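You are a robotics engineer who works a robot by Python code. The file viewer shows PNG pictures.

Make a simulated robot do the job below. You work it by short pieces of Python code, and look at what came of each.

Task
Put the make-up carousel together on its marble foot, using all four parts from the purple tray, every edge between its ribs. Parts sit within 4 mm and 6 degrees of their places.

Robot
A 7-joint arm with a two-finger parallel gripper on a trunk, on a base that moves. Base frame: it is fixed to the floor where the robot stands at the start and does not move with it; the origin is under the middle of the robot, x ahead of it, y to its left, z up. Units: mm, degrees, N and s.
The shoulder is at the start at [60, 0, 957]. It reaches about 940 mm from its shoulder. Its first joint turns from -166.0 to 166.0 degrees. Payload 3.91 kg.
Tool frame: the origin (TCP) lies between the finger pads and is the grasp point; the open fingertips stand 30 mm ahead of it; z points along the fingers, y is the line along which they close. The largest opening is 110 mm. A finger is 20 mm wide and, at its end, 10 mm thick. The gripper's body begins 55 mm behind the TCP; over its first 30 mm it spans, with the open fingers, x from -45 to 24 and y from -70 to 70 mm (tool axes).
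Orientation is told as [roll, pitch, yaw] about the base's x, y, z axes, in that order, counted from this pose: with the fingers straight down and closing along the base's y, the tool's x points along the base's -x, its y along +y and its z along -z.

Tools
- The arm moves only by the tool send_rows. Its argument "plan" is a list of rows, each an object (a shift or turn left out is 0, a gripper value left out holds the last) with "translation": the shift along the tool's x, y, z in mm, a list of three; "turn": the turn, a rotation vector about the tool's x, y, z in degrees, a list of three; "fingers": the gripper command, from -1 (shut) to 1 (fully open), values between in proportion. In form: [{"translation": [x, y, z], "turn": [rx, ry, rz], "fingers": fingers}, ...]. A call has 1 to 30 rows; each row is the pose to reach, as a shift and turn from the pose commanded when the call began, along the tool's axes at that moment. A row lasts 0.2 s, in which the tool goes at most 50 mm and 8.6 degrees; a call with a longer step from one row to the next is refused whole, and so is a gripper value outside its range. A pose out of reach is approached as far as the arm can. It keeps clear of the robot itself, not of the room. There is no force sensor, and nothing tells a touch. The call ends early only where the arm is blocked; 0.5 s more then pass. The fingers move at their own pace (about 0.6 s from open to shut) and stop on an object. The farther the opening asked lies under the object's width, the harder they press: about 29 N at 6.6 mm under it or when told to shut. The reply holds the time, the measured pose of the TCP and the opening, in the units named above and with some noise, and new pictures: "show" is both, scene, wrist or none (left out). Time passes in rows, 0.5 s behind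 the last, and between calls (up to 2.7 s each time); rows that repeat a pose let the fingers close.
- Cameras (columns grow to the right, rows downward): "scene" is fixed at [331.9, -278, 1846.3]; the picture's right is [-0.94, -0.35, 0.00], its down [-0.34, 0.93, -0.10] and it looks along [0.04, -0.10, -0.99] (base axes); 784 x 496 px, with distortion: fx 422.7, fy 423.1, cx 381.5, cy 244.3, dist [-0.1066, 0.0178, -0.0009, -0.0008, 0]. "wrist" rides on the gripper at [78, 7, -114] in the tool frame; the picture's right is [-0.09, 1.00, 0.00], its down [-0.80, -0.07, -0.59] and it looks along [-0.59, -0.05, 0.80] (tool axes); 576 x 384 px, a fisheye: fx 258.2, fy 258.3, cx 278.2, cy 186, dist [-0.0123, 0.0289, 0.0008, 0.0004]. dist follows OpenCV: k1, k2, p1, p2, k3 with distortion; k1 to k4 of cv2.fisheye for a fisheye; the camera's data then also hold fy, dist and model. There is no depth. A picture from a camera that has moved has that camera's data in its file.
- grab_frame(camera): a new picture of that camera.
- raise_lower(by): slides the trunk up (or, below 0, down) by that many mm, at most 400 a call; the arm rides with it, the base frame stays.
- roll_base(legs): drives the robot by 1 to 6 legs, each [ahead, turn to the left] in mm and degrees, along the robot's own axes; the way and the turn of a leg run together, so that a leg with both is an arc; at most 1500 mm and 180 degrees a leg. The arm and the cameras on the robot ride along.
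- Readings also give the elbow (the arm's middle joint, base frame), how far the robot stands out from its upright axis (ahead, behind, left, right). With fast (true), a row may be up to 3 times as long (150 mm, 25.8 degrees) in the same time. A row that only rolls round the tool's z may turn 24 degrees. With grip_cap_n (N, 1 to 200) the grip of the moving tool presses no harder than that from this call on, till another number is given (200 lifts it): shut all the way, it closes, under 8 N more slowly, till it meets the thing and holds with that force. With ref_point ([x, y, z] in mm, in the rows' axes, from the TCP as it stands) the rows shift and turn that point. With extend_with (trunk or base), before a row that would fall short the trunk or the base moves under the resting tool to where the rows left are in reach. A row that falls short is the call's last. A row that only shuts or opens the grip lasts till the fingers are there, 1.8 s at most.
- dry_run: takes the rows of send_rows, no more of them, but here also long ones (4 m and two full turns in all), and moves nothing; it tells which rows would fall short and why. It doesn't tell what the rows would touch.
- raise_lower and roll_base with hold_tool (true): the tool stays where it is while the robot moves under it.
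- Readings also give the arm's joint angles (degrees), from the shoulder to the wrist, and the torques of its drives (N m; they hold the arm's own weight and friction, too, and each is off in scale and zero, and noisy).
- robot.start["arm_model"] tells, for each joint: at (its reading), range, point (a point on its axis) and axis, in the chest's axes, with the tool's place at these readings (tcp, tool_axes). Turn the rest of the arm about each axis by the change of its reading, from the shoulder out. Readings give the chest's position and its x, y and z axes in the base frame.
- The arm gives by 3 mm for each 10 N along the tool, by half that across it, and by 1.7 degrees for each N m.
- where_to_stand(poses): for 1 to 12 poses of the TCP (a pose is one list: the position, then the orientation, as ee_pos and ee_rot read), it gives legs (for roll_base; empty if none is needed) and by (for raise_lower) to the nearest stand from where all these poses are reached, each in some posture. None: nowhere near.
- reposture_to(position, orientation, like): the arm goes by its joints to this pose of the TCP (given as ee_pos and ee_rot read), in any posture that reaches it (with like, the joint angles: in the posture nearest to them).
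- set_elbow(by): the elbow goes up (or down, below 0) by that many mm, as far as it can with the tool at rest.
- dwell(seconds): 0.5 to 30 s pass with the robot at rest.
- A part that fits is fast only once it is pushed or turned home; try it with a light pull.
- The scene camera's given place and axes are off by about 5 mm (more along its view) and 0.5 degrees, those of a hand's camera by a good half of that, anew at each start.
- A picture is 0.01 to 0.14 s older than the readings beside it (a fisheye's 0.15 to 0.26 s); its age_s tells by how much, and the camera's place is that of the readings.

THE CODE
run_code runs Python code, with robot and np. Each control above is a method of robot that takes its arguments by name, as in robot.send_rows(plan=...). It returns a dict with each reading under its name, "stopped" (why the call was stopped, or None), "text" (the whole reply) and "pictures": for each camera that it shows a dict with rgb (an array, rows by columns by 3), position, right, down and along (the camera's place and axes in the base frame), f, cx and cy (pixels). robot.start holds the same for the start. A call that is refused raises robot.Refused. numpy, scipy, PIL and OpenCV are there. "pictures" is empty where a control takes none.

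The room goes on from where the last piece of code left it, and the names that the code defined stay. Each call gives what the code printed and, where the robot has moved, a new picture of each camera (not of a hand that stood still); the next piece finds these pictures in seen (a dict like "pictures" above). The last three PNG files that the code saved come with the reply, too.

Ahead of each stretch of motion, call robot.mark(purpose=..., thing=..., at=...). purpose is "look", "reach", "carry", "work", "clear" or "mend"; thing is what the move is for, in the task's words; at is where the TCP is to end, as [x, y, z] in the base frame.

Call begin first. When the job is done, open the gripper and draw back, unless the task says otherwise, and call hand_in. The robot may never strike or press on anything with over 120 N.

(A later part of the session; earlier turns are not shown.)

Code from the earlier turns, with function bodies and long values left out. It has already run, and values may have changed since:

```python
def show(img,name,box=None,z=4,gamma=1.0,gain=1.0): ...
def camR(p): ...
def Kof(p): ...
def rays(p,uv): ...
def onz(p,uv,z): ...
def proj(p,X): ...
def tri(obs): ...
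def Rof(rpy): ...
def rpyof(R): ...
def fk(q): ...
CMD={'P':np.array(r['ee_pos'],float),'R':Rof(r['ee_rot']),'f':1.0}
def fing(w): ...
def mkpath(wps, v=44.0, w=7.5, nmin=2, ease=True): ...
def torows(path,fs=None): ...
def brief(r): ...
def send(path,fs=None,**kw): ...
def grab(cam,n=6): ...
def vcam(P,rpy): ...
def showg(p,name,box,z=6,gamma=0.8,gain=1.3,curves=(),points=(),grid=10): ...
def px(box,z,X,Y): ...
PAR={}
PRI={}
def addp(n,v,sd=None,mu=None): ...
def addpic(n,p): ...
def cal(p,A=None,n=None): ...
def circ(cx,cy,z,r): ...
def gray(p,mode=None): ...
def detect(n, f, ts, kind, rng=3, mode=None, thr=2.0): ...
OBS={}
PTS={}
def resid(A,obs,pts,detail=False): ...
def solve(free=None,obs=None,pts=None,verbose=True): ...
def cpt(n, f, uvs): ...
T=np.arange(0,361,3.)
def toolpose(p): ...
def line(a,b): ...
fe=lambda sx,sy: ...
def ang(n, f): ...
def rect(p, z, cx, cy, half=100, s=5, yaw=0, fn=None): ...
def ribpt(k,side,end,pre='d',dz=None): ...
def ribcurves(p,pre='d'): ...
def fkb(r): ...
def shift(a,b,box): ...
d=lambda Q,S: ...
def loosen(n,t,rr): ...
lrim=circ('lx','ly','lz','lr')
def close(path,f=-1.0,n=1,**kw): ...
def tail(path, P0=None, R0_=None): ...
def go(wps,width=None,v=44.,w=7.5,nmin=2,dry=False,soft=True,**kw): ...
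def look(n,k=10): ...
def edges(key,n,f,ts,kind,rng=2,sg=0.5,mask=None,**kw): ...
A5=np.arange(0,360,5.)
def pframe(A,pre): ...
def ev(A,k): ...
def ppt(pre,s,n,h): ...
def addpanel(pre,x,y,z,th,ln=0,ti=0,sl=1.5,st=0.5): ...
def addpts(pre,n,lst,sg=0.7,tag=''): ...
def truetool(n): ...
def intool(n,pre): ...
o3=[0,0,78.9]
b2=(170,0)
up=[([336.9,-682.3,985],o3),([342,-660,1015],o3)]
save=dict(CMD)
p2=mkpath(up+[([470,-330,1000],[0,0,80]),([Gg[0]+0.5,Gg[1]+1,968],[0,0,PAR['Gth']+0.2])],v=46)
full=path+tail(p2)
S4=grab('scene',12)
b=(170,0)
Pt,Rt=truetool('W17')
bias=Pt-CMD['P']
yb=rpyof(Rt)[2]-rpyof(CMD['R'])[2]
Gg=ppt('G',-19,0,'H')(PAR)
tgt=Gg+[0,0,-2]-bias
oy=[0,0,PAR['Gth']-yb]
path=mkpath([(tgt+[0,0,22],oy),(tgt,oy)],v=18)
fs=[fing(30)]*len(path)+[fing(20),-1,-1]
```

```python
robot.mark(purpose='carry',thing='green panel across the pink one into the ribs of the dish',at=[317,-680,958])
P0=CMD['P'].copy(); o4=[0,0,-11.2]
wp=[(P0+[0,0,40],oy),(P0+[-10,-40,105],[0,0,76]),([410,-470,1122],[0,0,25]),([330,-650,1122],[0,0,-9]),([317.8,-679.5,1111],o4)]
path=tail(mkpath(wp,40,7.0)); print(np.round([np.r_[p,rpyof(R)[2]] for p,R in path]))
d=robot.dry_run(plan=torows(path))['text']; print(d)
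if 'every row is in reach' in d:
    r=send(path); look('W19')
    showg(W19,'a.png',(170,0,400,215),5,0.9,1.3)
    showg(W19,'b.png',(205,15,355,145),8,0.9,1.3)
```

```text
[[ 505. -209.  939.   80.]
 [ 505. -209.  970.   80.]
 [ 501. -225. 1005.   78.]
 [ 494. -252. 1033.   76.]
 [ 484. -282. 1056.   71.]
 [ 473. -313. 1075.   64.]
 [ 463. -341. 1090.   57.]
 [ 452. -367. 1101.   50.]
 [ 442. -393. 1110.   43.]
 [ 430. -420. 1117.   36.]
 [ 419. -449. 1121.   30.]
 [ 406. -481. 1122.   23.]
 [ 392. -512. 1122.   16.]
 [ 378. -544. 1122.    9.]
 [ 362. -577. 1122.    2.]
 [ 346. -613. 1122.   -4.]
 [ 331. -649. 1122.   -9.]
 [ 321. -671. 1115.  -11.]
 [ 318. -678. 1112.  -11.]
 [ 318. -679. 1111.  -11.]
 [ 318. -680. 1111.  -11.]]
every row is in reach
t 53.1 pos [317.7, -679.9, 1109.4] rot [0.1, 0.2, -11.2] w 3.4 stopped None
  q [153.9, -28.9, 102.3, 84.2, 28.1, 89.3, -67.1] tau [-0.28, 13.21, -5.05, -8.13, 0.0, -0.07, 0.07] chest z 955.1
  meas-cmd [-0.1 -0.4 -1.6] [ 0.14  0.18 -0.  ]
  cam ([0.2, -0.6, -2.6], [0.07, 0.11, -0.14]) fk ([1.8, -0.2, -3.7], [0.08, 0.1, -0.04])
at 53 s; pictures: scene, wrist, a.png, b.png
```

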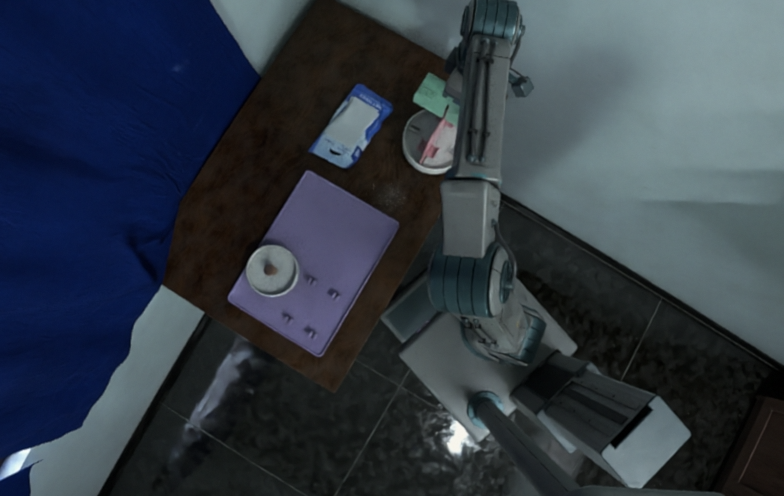

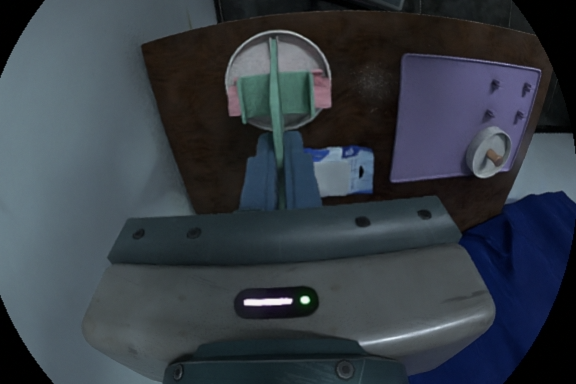

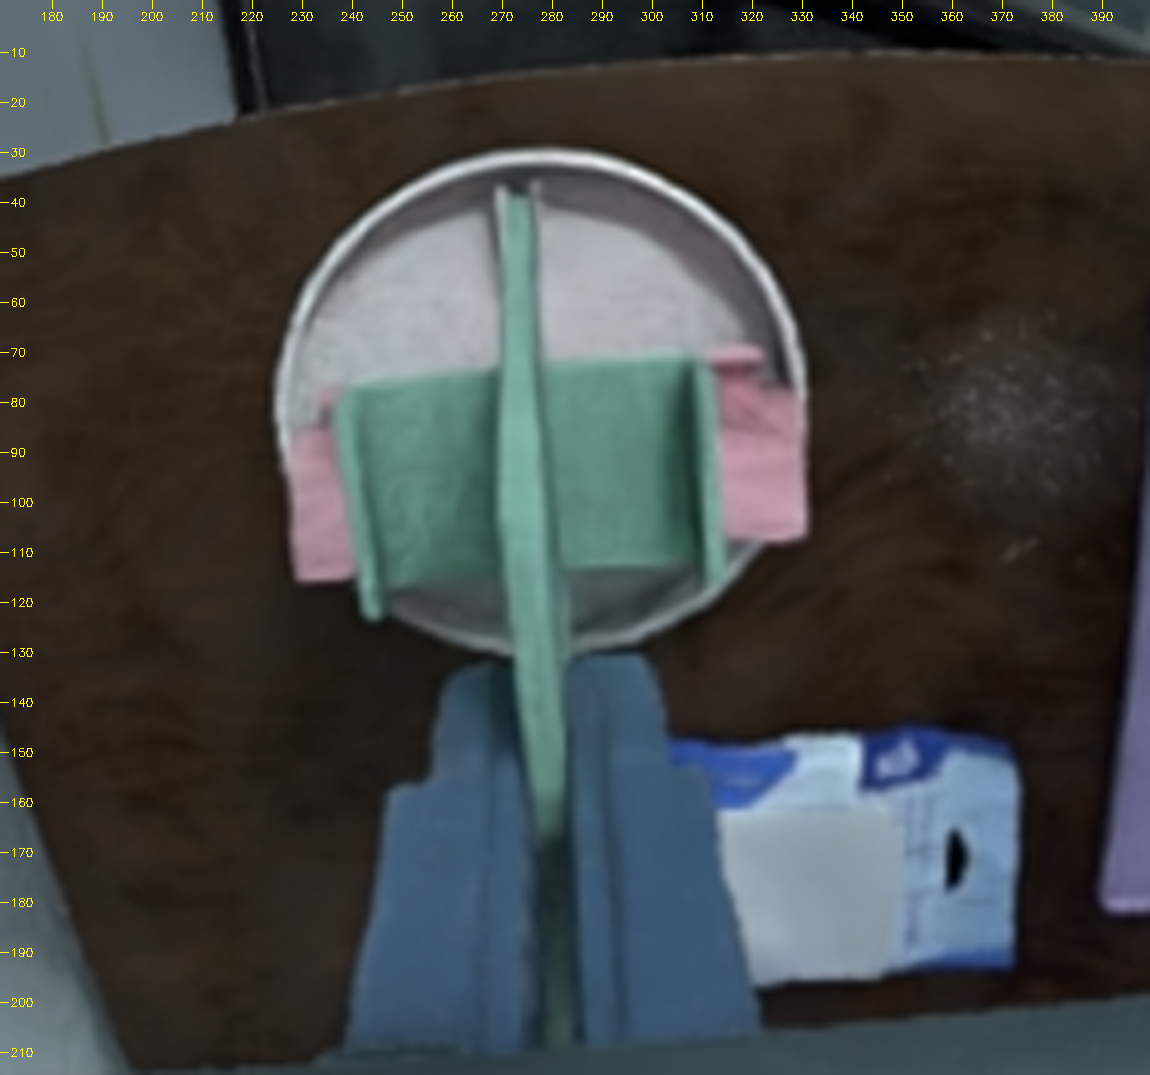

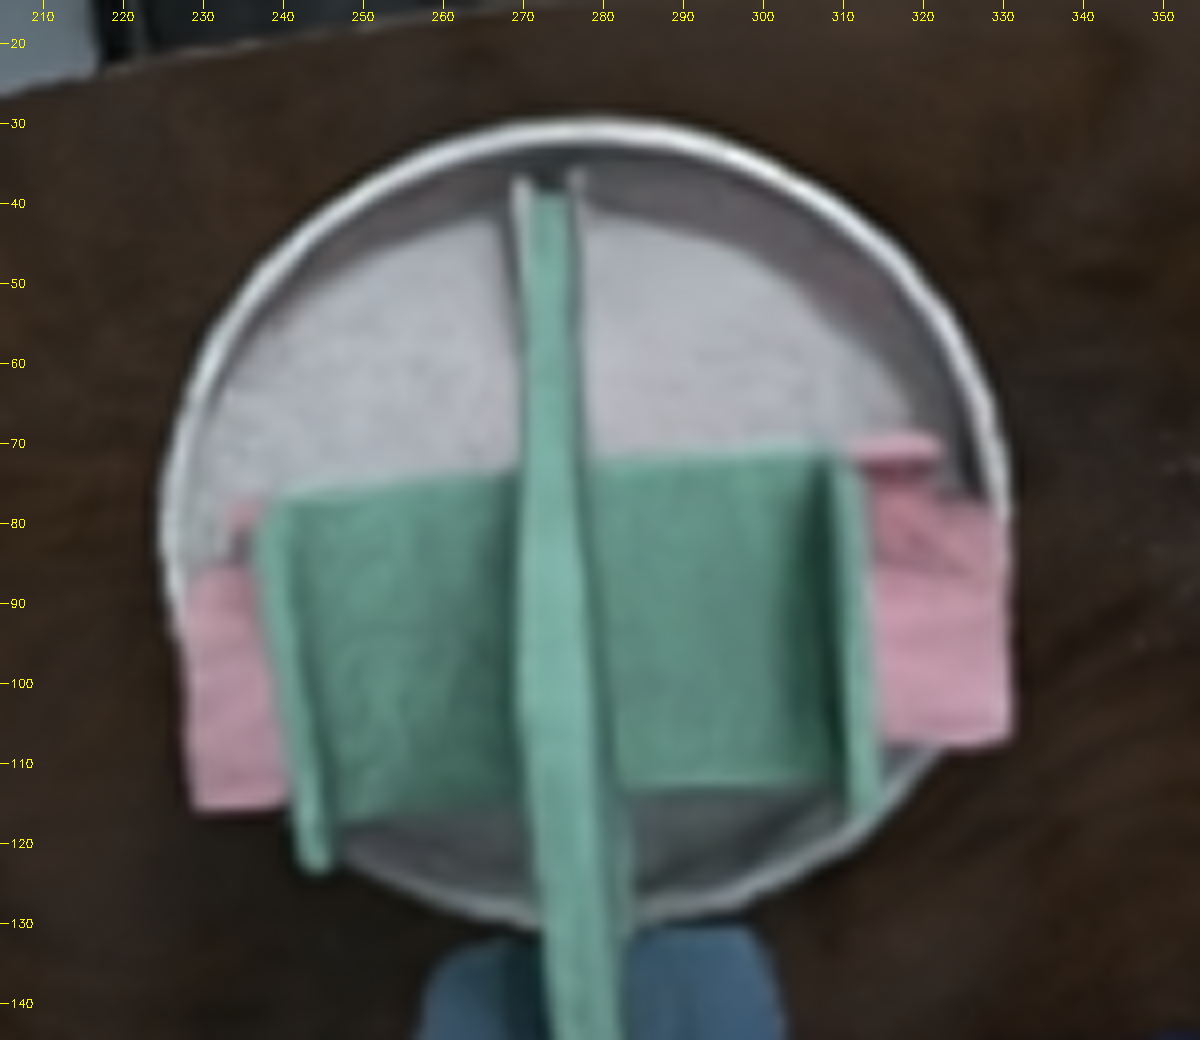

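```python
b=(205,15)
for k,v in dict(mx=336.5,my=-683.8,mth=-11.3).items(): addp(k,v)
addp('mz',834.5,1.0)
mrim=circ('mx','my','mz','dr')
addpanel('R',336.5,-683.8,818,78.7,sl=1.5,st=0.05); PRI['Rz']=(818,1.0)
addpts('R','W19',[('-wt','-pt','H',px(b,8,191,811)),('wt','-pt','H',px(b,8,1013,742))],0.4)
addpts('R','W19',[('s2','sn','hp',px(b,8,940,445)),('-s2','sn','hp',px(b,8,230,508)),('wb','pt',0,px(b,8,1003,497))][:2],0.7,'b')
for i,(k,sd,e,q) in enumerate([(2,1,'r2',(520,178)),(2,-1,'r2',(578,170))]): PTS[f'rib19_{i}']=('W19',ribpt(k,sd,e,'m'),np.array(px(b,8,*q)),0.5)
Pt,Rt=truetool('W19'); C=Pt+Rt@np.array([-19.2,0,140.3])
addpanel('K',*C,-11.3,sl=1.0,st=0.15); PRI['Kz']=(C[2],0.7)
b2=(170,0)
addpts('K','W19',[('-wt','-pt','H',px(b2,5,500,525)),('-wt','pt','H',px(b2,5,545,523)),('-wb',0,0,px(b,8,550,193)),
 ('-s2','sn','hg',px(b,8,848,450)),('-s1','sn','hg',px(b,8,866,812)),('-s2','-sn','hg',px(b,8,270,503)),('-s1','-sn','hg',px(b,8,316,872))],0.6)
for it in range(3):
    edges('mW19','W19',mrim,A5,'r',3,0.4,lambda u,v:(v<75)|((v>124)&(abs(u-278)>9)))
    solve(free=['mx','my','mz','mth','Rx','Ry','Rz','Rth','Kx','Ky','Kz','Kth','Kln','Kti'],obs=['mW19'],pts=[k for k in PTS if k.startswith('rib19_') or k.startswith('RW19') or k.startswith('KW19')],verbose=it==2)
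print(intool('W19','K'))
print('pink slot top',ppt('R',0,0,'H')(PAR),'green slot mouth',ppt('K',0,0,0)(PAR),'dish',PAR['mx'],PAR['my'])
S5=grab('scene',10); addpic('S5',S5)
def outline(pre): return np.array([ppt(pre,s,0,h)(PAR) for s,h in (('-wb',0),('wb',0),('wb',30),('wt','H'),('-wt','H'),('-wb',30),('-wb',0),(0,0),(0,'H'))])
showg(S5,'a.png',(390,55,490,185),9,0.9,1.3,curves=[proj(cal('S5'),outline(p)) for p in 'RK'])
showg(W19,'b.png',(205,15,355,145),8,0.9,1.3,curves=[proj(cal('W19'),outline(p)) for p in 'RK']+[proj(cal('W19'),mrim(PAR,T))])
```

```text
{'mx': '336.76~0.23', 'my': '-685.93~0.29', 'mz': '833.63~0.75', 'mth': '-11.24~0.53', 'Rx': '335.45~0.45', 'Ry': '-684.55~0.37', 'Rz': '818.63~0.87', 'Rth': '78.40~0.34', 'Kx': '335.22~0.39', 'Ky': '-683.27~0.69', 'Kz': '968.20~0.62', 'Kth': '-11.25~0.52', 'Kln': '-0.01~0.22', 'Kti': '0.05~0.13'}
{'mW19': (40, np.float64(0.07), np.float64(0.2)), 'RW19_0': [0.4, -0.2], 'RW19_1': [-0.4, -0.2], 'RW19b_0': [0.6, 0.9], 'RW19b_1': [-0.9, 0.9], 'rib19_0': [-0.4, -0.5], 'rib19_1': [0.3, -0.3], 'KW19_0': [0.2, -0.3], 'KW19_1': [-0.3, -0.7], 'KW19_2': [-0.2, -0.2], 'KW19_3': [0.2, 1.2], 'KW19_4': [0.1, 0.6], 'KW19_5': [-0.7, 1.7], 'KW19_6': [0.7, -0.8]}
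(array([-1.780e+01,  1.000e-01,  1.402e+02]), array([[-1.0e+00,  1.6e-03,  1.3e-03],
       [ 1.6e-03,  1.0e+00,  9.0e-04],
       [-1.3e-03,  9.0e-04, -1.0e+00]]))
pink slot top [ 335.44820893 -684.55174735  959.32173078] green slot mouth [ 335.2219562  -683.27073337  968.20007351] dish 336.7589963889646 -685.9341136544393
at 53 s; pictures: a.png, b.png
```

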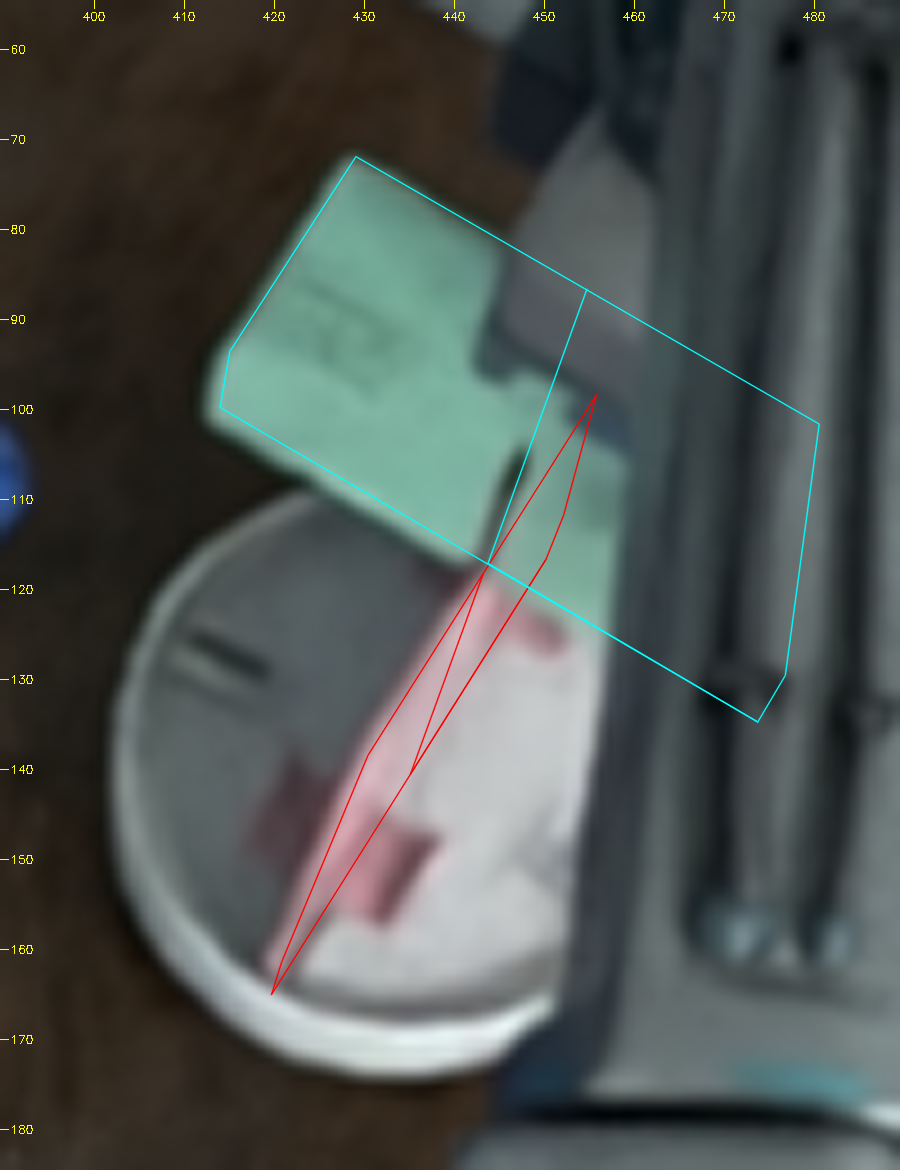

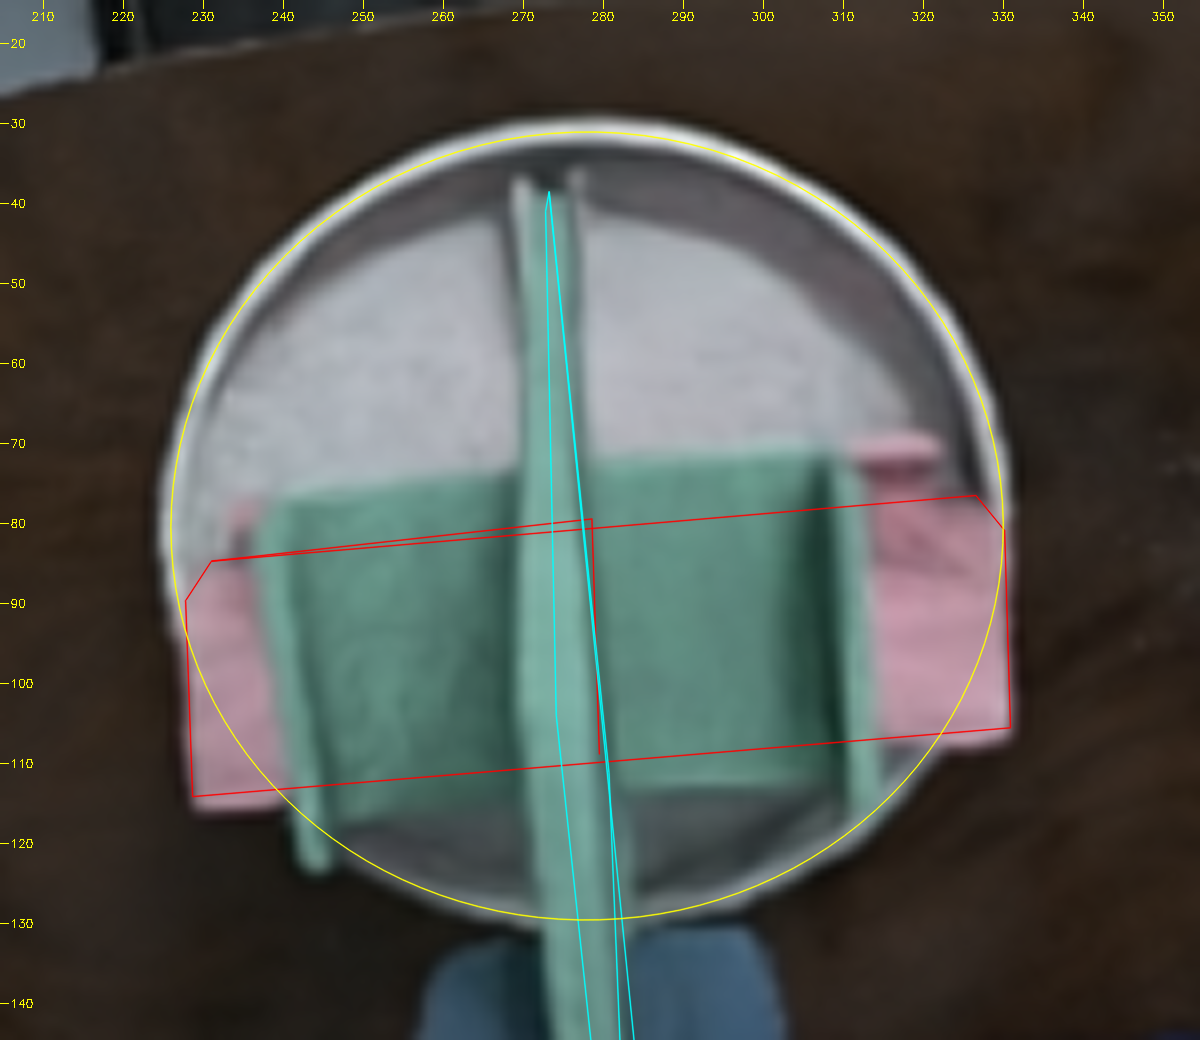

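```python
o5=[0,0,-11.3]; X,Y=317.7,-681.0
def down(zs,x=None,y=None,o=None):
    x=X if x is None else x; y=Y if y is None else y; o=o5 if o is None else o
    return send([(np.array([x,y,z],float),Rof(o)) for z in zs])
r=down([1109,1105,1101,1097,1093,1090])
if r['ee_pos'][2]-CMD['P'][2]<0.5:
    r=down([1083,1072,1061,1051,1044,1041,1040.2,1040])
look('W20')
print('held panel shift',shift(W19,W20,(245,78,308,108)))
showg(W20,'b.png',(190,10,370,160),7,0.9,1.3)
```

```text
t 54.6 pos [317.5, -684.1, 1088.5] rot [0.1, 0.3, -11.2] w 3.4 stopped None
  q [153.8, -29.6, 102.7, 87.0, 28.8, 86.5, -67.9] tau [-0.46, 13.58, -5.49, -8.15, -0.03, -0.13, 0.08] chest z 955.1
  meas-cmd [-0.2 -3.1 -1.5] [0.16 0.27 0.1 ]
t 56.3 pos [318.2, -681.2, 1037.0] rot [0.1, 0.2, -11.2] w 3.4 stopped None
  q [153.2, -31.3, 104.0, 94.0, 30.8, 79.4, -69.9] tau [-0.58, 13.49, -5.5, -7.59, -0.04, -0.16, 0.02] chest z 955.1
  meas-cmd [ 0.5 -0.2 -3. ] [0.14 0.18 0.1 ]
  cam ([-1.4, 0.2, -2.2], [0.06, 0.28, -0.01]) fk ([1.2, 0.3, -2.8], [0.04, 0.07, -0.03])
held panel shift (array([0.08, 0.58], dtype=float32), 0.9979)
at 56 s; pictures: scene, wrist, b.png
```

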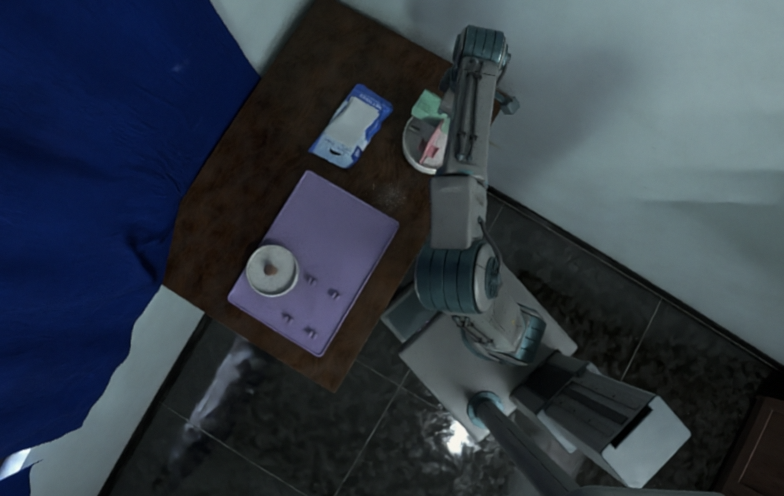

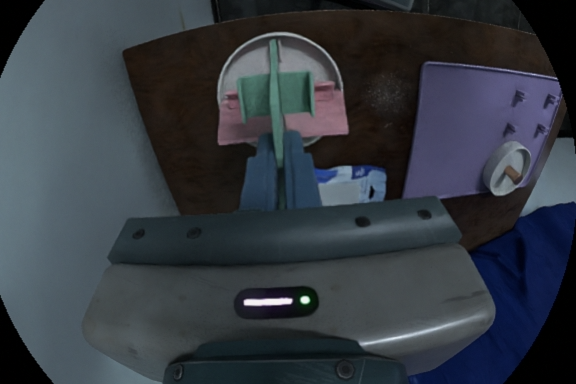

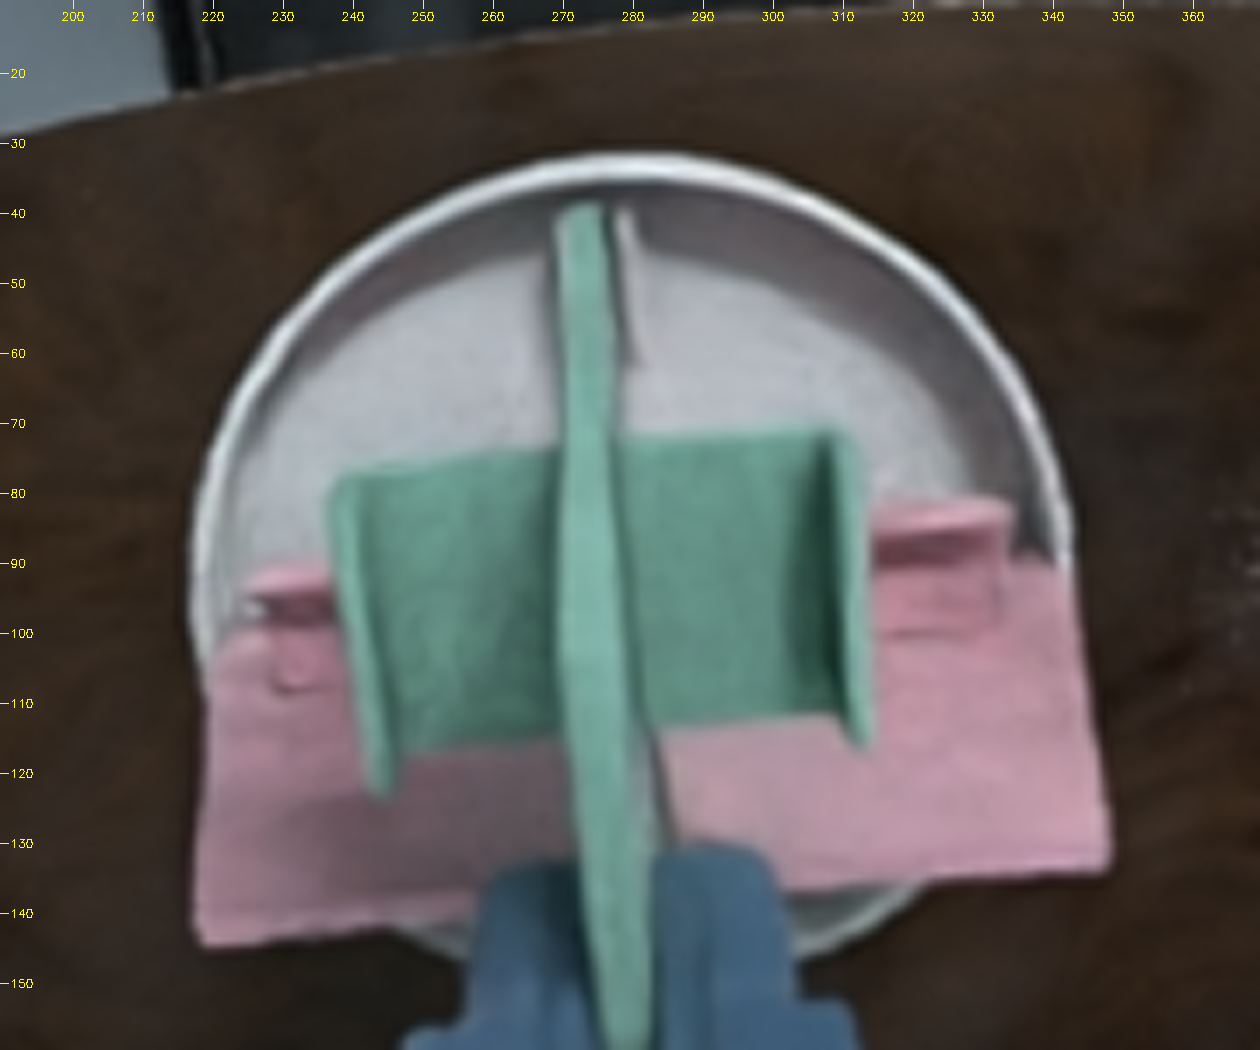

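```python
b=(190,10)
for k in ('x','y','th'): addp('n'+k,PAR['m'+k])
addp('nz',834.3,1.0)
nrim=circ('nx','ny','nz','dr')
addpanel('U',336.5,-683.8,818,78.7,sl=1.5,st=0.05); PRI['Uz']=(818,1.0)
addpts('U','W20',[('-wt','-pt','H',px(b,7,196,948)),('wt','-pt','H',px(b,7,1114,868))],0.4)
addpts('U','W20',[('s2','sn','hp',px(b,7,1017,512)),('-s2','sn','hp',px(b,7,243,585))],0.7,'b')
for i,(k,sd,e,q) in enumerate([(2,-1,'r2',(624,210)),(2,-1,'r1',(638,367))]): PTS[f'rib20_{i}']=('W20',ribpt(k,sd,e,'n'),np.array(px(b,7,*q)),0.5)
Pt,Rt=truetool('W20'); C19,_=intool('W19','K'); print('green mouth',Pt+Rt@C19)
for it in range(3):
    edges('nW20','W20',nrim,A5,'r',3,0.4,lambda u,v:(v<85)|((v>141)&((u<256)|(u>305))))
    solve(free=['nx','ny','nz','nth','Ux','Uy','Uz','Uth','Uln'],obs=['nW20'],pts=[k for k in PTS if k.startswith('rib20_') or k.startswith('UW20')],verbose=it==2)
top=ppt('U',0,0,'H')(PAR); print('pink top',top,'in tool',Rt.T@(top-Pt),'pink mid',Rt.T@(ppt('U',0,0,70)(PAR)-Pt),'dish',Rt.T@([PAR['nx'],PAR['ny'],818]-Pt),'green',C19)
cc=cal('W20')
for uv in [px(b,7,655,730),px(b,7,676,835)]:
    d=rays(cc,uv)[0]; C,R=pframe(PAR,'U'); nn=R[:,1]; t=((C+nn*2-cc['position'])@nn)/(d@nn); X_=cc['position']+t*d; print('slot edge',R.T@(X_-C),Rt.T@(X_-Pt))
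```

```text
green mouth [ 333.12753298 -684.10087326  897.5197347 ]
{'nx': '335.35~0.20', 'ny': '-684.77~0.23', 'nz': '833.26~0.72', 'nth': '-10.83~0.46', 'Ux': '332.92~1.08', 'Uy': '-683.22~0.32', 'Uz': '818.58~0.67', 'Uth': '78.90~0.24', 'Uln': '0.05~0.50'}
{'nW20': (35, np.float64(0.05), np.float64(0.22)), 'UW20_0': [0.3, -0.0], 'UW20_1': [-0.2, -0.0], 'UW20b_0': [0.2, 0.1], 'UW20b_1': [-0.4, 0.0], 'rib20_0': [-0.1, -0.6], 'rib20_1': [0.1, -2.2]}
pink top [ 333.02549345 -683.24040046  959.26925311] in tool [-17.21955145   0.92369235  78.45262386] pink mid [-17.52041248   0.92356472 149.1394144 ] dish [-2.05124702e+01 -1.17912408e-01  2.19707058e+02] green [-1.780e+01  1.000e-01  1.402e+02]
slot edge [ 1.70577109  2.         94.0228992 ] [-15.41208948   2.62220746 125.12527424]
slot edge [  3.45481301   2.         131.05526332] [-15.24820952   4.37130504  88.09327535]
at 56 s; pictures: none, as the robot has not moved
```

```python
X,Y=318.5,-680.7
r=down([1038,1034,1030,1026,1022,1018])
if r['ee_pos'][2]-CMD['P'][2]<0.8:
    r=down([1012,1003,995,989,986.5,986.1,986])
look('W21')
print('held panel shift',shift(W20,W21,(245,78,308,108)))
showg(W21,'b.png',(180,10,380,200),6,0.9,1.3)
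```

```text
t 58.0 pos [318.1, -681.8, 1017.0] rot [0.1, 0.2, -11.3] w 3.4 stopped None
  q [153.6, -32.4, 105.0, 96.6, 32.1, 76.6, -71.0] tau [-0.67, 13.95, -5.28, -7.55, 0.05, -0.2, 0.1] chest z 955.1
  meas-cmd [-0.4 -1.1 -1. ] [ 0.14  0.18 -0.  ]
t 59.4 pos [317.9, -681.2, 984.1] rot [0.1, 0.2, -11.2] w 3.4 stopped None
  q [154.3, -34.0, 106.7, 100.0, 34.1, 72.6, -72.6] tau [-0.52, 14.74, -5.87, -7.39, -0.06, -0.03, 0.1] chest z 955.1
  meas-cmd [-0.6 -0.5 -1.9] [0.14 0.18 0.1 ]
  cam ([-1.5, 0.5, -2.0], [0.15, 0.2, -0.07]) fk ([0.2, 0.3, -2.9], [0.18, 0.1, -0.08])
held panel shift (array([ 0.16, -0.07], dtype=float32), 0.9926)
at 59 s; pictures: scene, wrist, b.png
```

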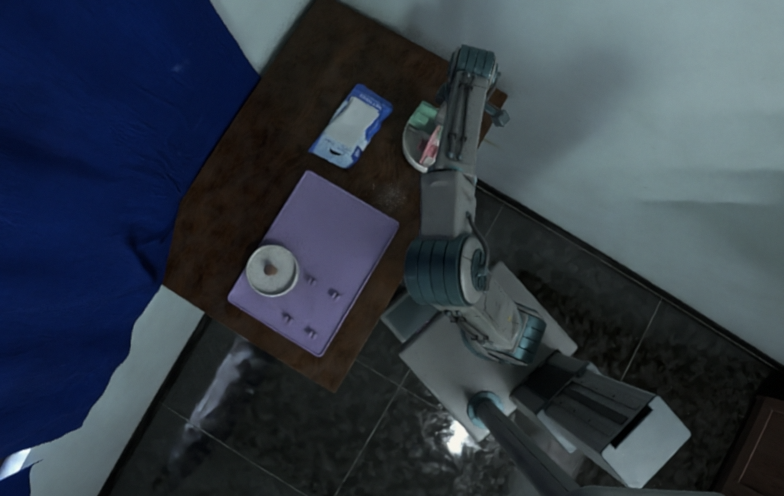

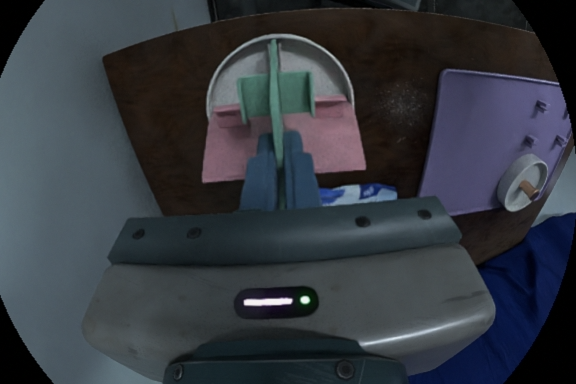

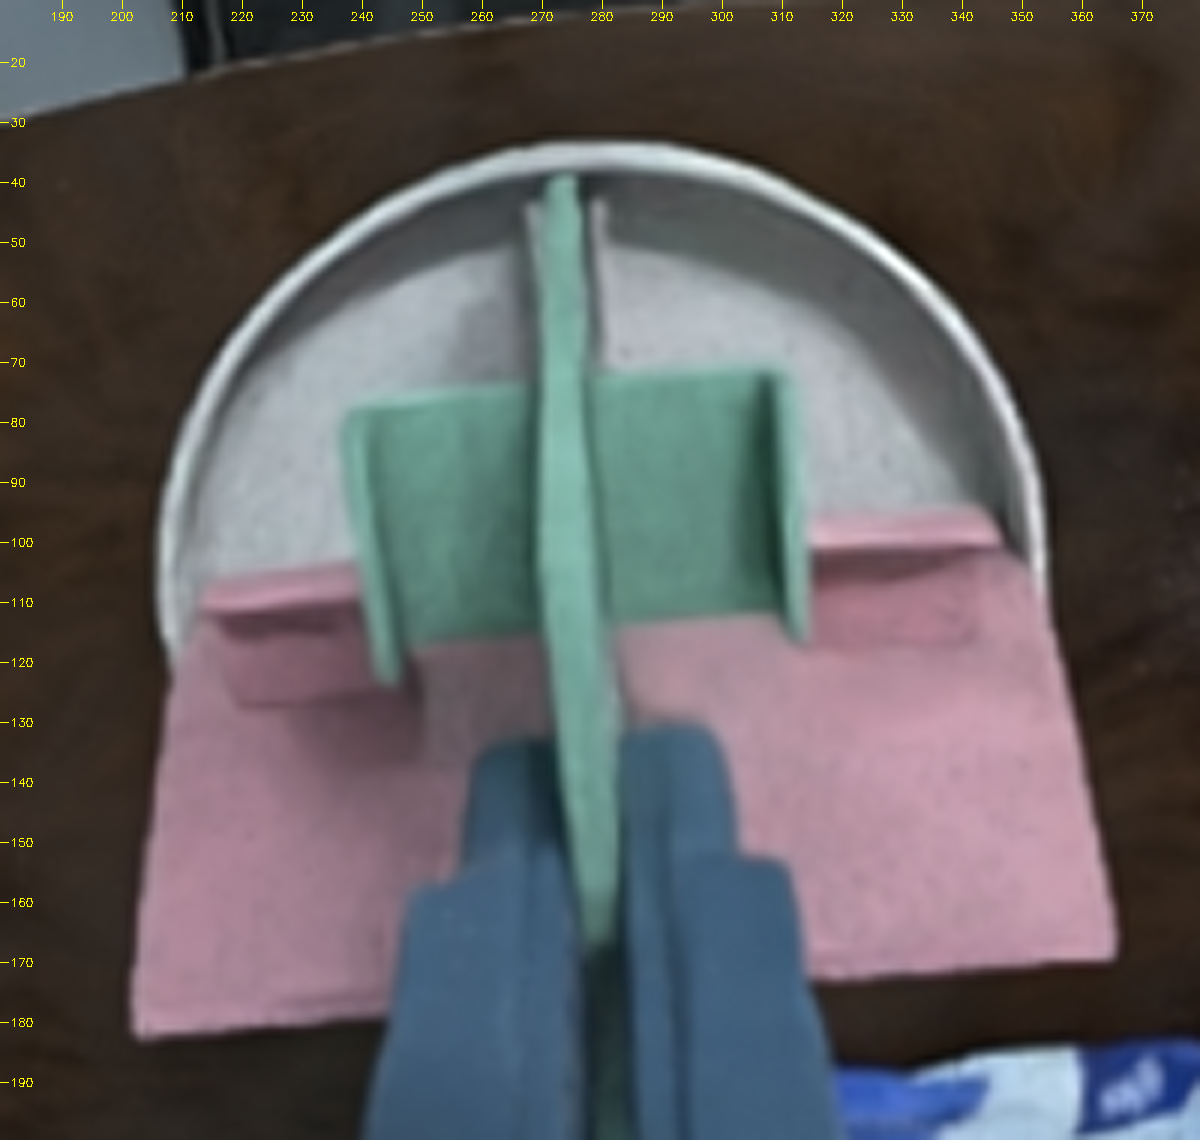

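```python
X,Y=320.0,-681.0
r=down([984.5,981,977,973,970])
if r['ee_pos'][2]-CMD['P'][2]<0.8:
    r=down([966,962,959.5,957.8,957.1,957])
look('W22')
print('held panel shift',shift(W21,W22,(245,78,308,108)))
showg(W22,'b.png',(170,10,400,215),5,0.9,1.3)
```

```text
t 60.8 pos [318.8, -681.7, 968.1] rot [0.1, 0.2, -11.2] w 3.4 stopped None
  q [155.0, -35.1, 107.9, 101.3, 35.4, 70.6, -73.5] tau [-0.55, 15.16, -5.67, -6.97, -0.01, -0.23, 0.05] chest z 955.1
  meas-cmd [-1.2 -0.7 -1.9] [0.14 0.18 0.1 ]
t 62.1 pos [319.8, -682.2, 958.8] rot [0.1, -0.1, -11.3] w 3.4 stopped None
  q [155.3, -35.6, 108.5, 102.1, 36.2, 69.5, -74.1] tau [-1.18, 11.89, -3.95, -5.22, 0.1, -0.23, 0.19] chest z 955.2
  meas-cmd [-0.2 -1.2  1.8] [ 0.08 -0.12  0.  ]
  cam ([-2.0, 0.0, 1.3], [-0.03, -0.11, -0.06]) fk ([0.5, -0.1, 1.2], [0.03, -0.09, 0.07])
held panel shift (array([-0.01, -0.15], dtype=float32), 0.9965)
at 62 s; pictures: scene, wrist, b.png
```

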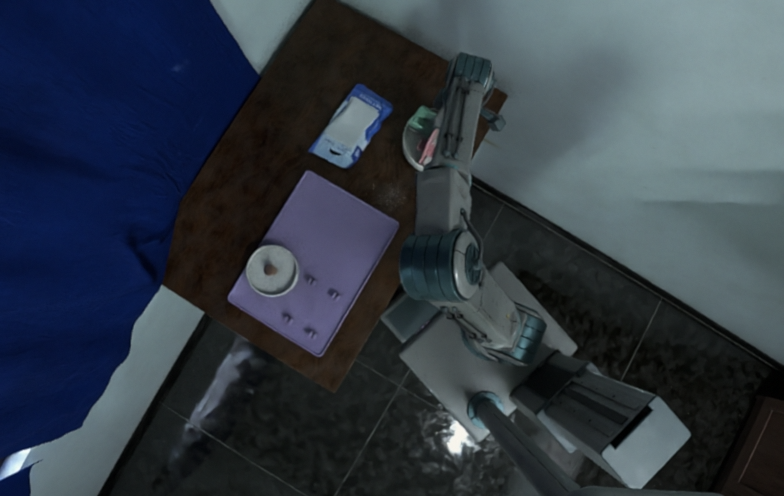

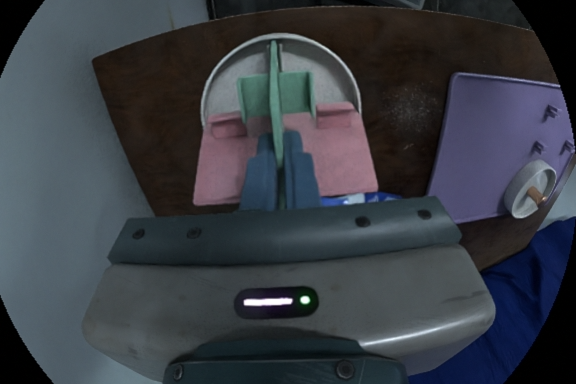

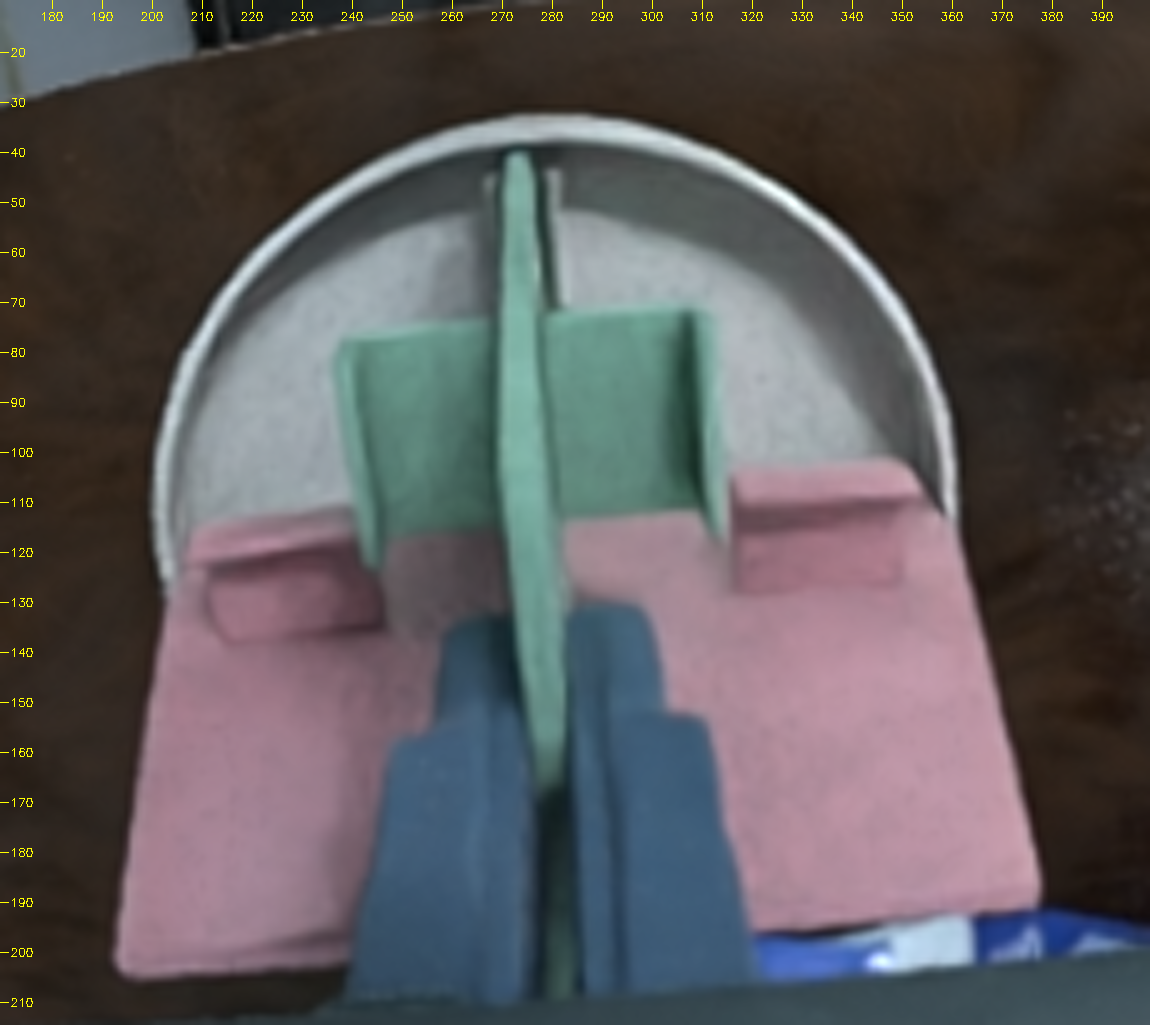

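```python
for k,v in dict(kz=850,kr=12,kb=802,kr2=10).items(): addp('L'+k,v)
ktop=circ('lx','ly','Lkz','Lkr'); kbot=circ('lx','ly','Lkb','Lkr2')
b11=(80,20);b4=(450,50);b17=(170,0)
for it in range(3):
    OBS['lW11']=cpt('W11',lrim,[px(b11,7,*q) for q in [(350,133),(150,220),(68,450),(150,700),(420,835),(600,765),(520,190)]])
    OBS['lW17']=cpt('W17',lrim,[px(b17,5,*q) for q in [(110,200),(300,280),(385,480),(300,660),(130,722)]])
    OBS['ktW11']=cpt('W11',ktop,[px(b11,7,*q) for q in [(216,550),(295,633),(345,565),(275,478)]])
    OBS['ktW17']=cpt('W17',ktop,[px(b17,5,*q) for q in [(12,513),(75,576),(127,515),(72,458)]])
    OBS['ktW4']=cpt('W4',ktop,[px(b4,7,*q) for q in [(512,985),(540,1005),(650,880),(610,842),(560,895)]])
    OBS['kbW11']=cpt('W11',kbot,[px(b11,7,*q) for q in [(405,422),(454,478)]])
    OBS['kbW17']=cpt('W17',kbot,[px(b17,5,*q) for q in [(125,417),(166,462)]])
    OBS['kbW4']=cpt('W4',kbot,[px(b4,7,*q) for q in [(435,714),(368,805),(390,750)]])
    solve(free=['lx','ly','lz','lr','lzb','Lkz','Lkr','Lkb','Lkr2'],obs=['lW11','lW17','ktW11','ktW17','ktW4','kbW11','kbW17','kbW4','lW4','lbW4','lS','lW1'],pts=[],verbose=it==2)
showg(S5,'a.png',(235,235,310,310),12,1.0,1.3,grid=0)
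showg(W22,'b.png',(490,145,570,230),11,1.0,1.4,grid=0)
showg(W18,'c.png',(110,30,255,175),7,0.9,2.0,grid=0)
```

```text
{'lx': '600.67~0.35', 'ly': '-236.00~0.27', 'lz': '811.44~0.44', 'lr': '62.45~0.25', 'lzb': '782.75~0.83', 'Lkz': '836.49~0.54', 'Lkr': '13.06~0.29', 'Lkb': '796.99~1.09', 'Lkr2': '10.75~0.77'}
{'lW11': (7, np.float64(0.22), np.float64(0.8)), 'lW17': (5, np.float64(0.11), np.float64(0.63)), 'ktW11': (4, np.float64(0.46), np.float64(0.99)), 'ktW17': (4, np.float64(0.26), np.float64(0.4)), 'ktW4': (5, np.float64(-0.58), np.float64(0.71)), 'kbW11': (2, np.float64(0.34), np.float64(0.03)), 'kbW17': (2, np.float64(-0.2), np.float64(0.06)), 'kbW4': (3, np.float64(-0.07), np.float64(0.11)), 'lW4': (8, np.float64(-0.17), np.float64(0.55)), 'lbW4': (3, np.float64(-0.04), np.float64(0.19)), 'lS': (7, np.float64(-0.39), np.float64(0.69)), 'lW1': (5, np.float64(0.32), np.float64(0.15))}
at 62 s; pictures: a.png, b.png, c.png
```

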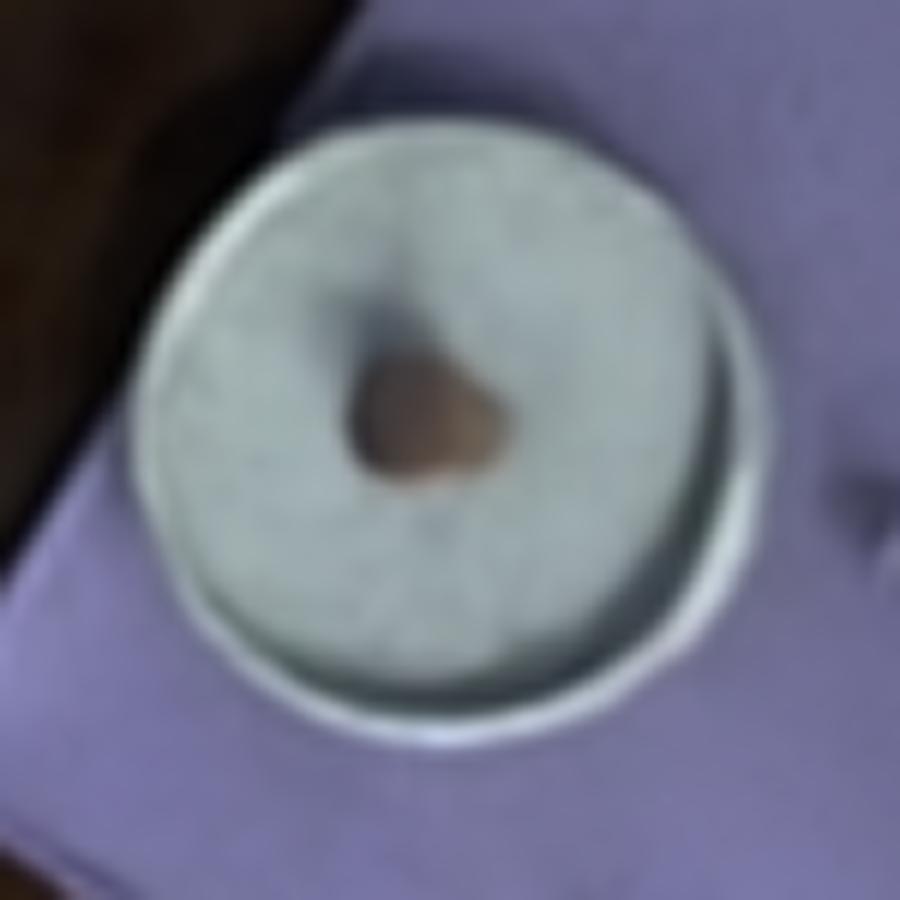

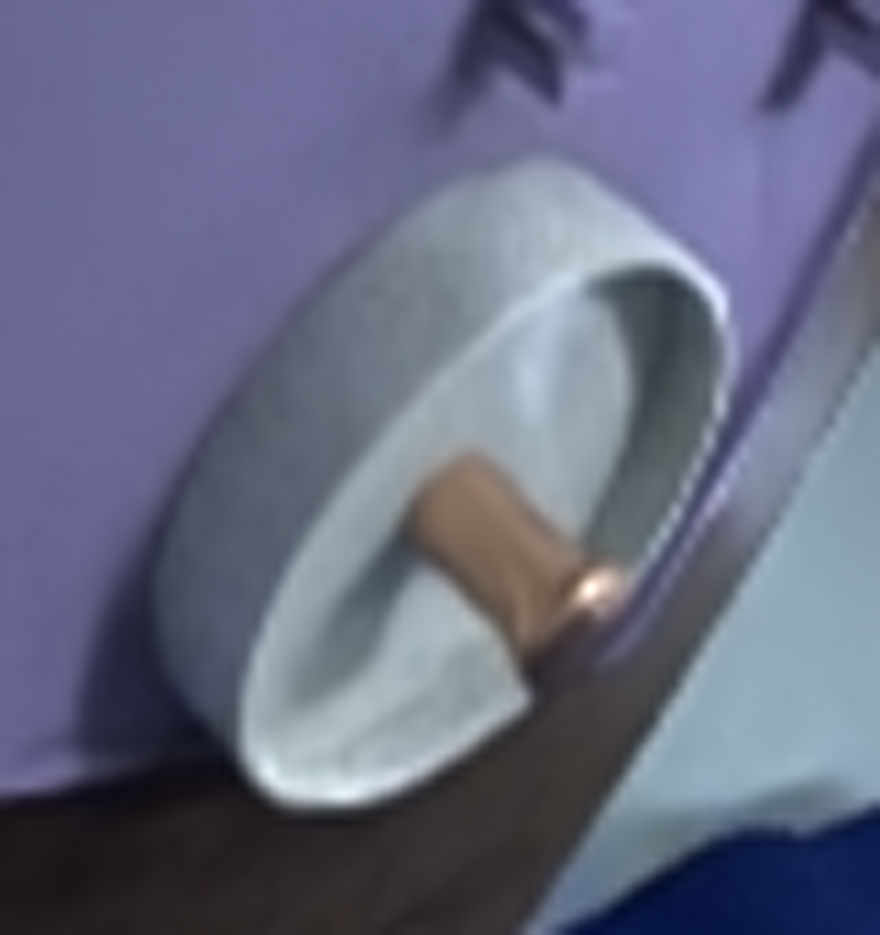

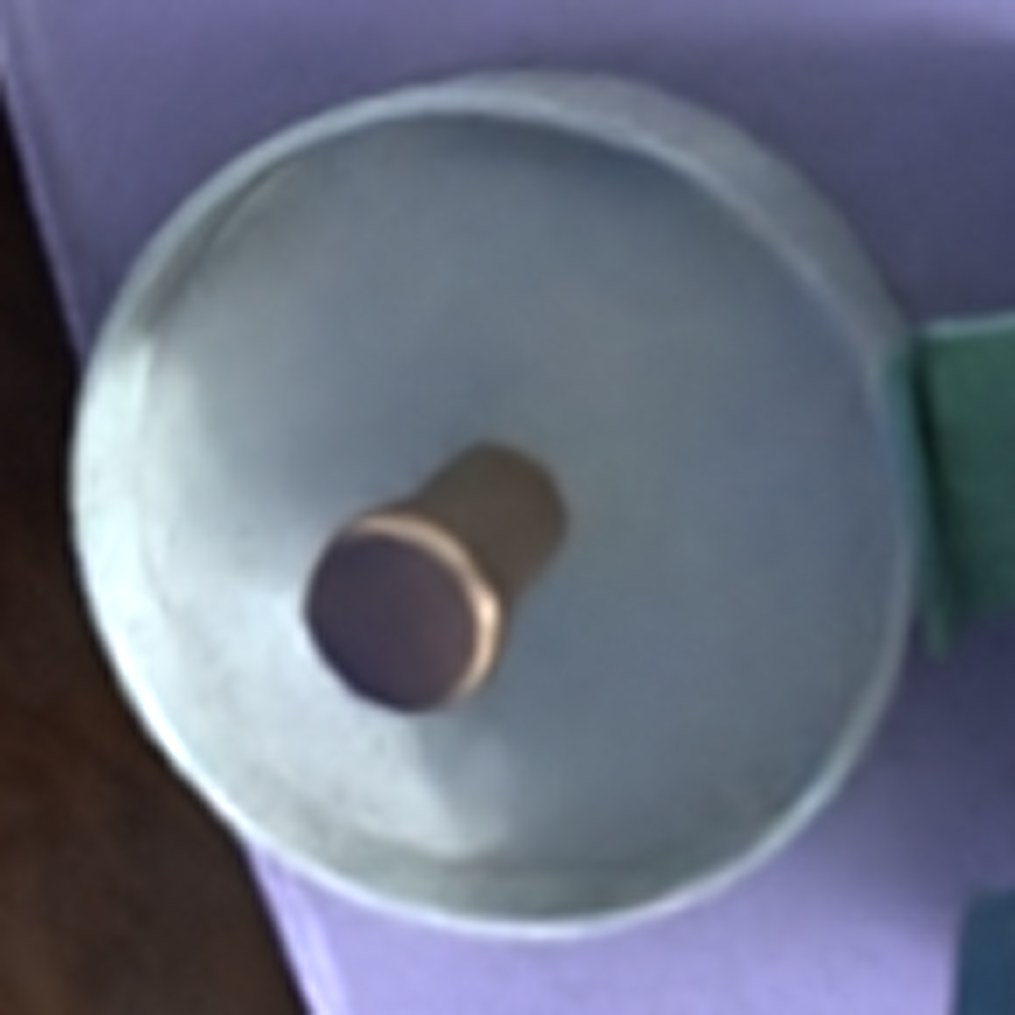

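```python
robot.mark(purpose='clear',thing='green panel standing in the dish',at=[320,-678,1015])
path=[(np.array([X,Y,z]),Rof(o5)) for z in (960.8,960.8,970,992,1009,1014.5,1015)]
r=send(path,[None]+[fing(40)]*6)
look('W23')
robot.mark(purpose='reach',thing='knob of the top bowl on the purple tray',at=[601,-236,833])
wp=[([370,-590,1018],o5),([570,-280,930],o5),([600.5,-235.5,882],o5)]
go(wp,width=52,v=46,dry=True)
r=go(wp,width=52,v=46)
look('W24')
S6=grab('scene',12); addpic('S6',S6)
showg(W23,'a.png',(180,10,390,215),5,0.9,1.3)
showg(W24,'b.png',(170,10,400,215),5,0.9,1.3,curves=[proj(cal('W24'),f(PAR,T)) for f in (lrim,ktop)])
showg(S6,'c.png',(385,80,495,190),8,0.9,1.3)
```

```text
t 64.0 pos [319.1, -681.4, 1013.7] rot [0.0, -0.1, -11.3] w 40.6 stopped None
  q [153.5, -32.8, 104.9, 96.7, 32.6, 76.3, -71.2] tau [-0.07, 13.34, -4.79, -7.55, -0.01, -0.1, 0.09] chest z 955.1
  meas-cmd [-0.9 -0.4 -1.3] [-0.02 -0.1   0.  ]
  cam ([-1.2, -0.5, -1.7], [-0.14, 0.04, -0.07]) fk ([0.6, -0.0, -2.4], [-0.04, -0.01, -0.03])
17 every row is in reach
t 67.4 pos [600.9, -237.1, 880.0] rot [-0.2, -0.1, -11.5] w 52.5 stopped None
  q [106.5, -54.5, 112.6, 88.0, 51.8, 73.0, -17.9] tau [-0.21, 21.54, -7.84, -5.23, 0.03, -0.18, 0.01] chest z 955.1
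  meas-cmd [ 0.4 -1.6 -2. ] [-0.22 -0.06 -0.2 ]
  cam ([-1.2, -0.7, -2.6], [-0.16, 0.12, -0.18]) fk ([1.9, -0.1, -3.2], [-0.02, 0.01, -0.05])
at 67 s; pictures: scene, wrist, a.png, b.png, c.png
```

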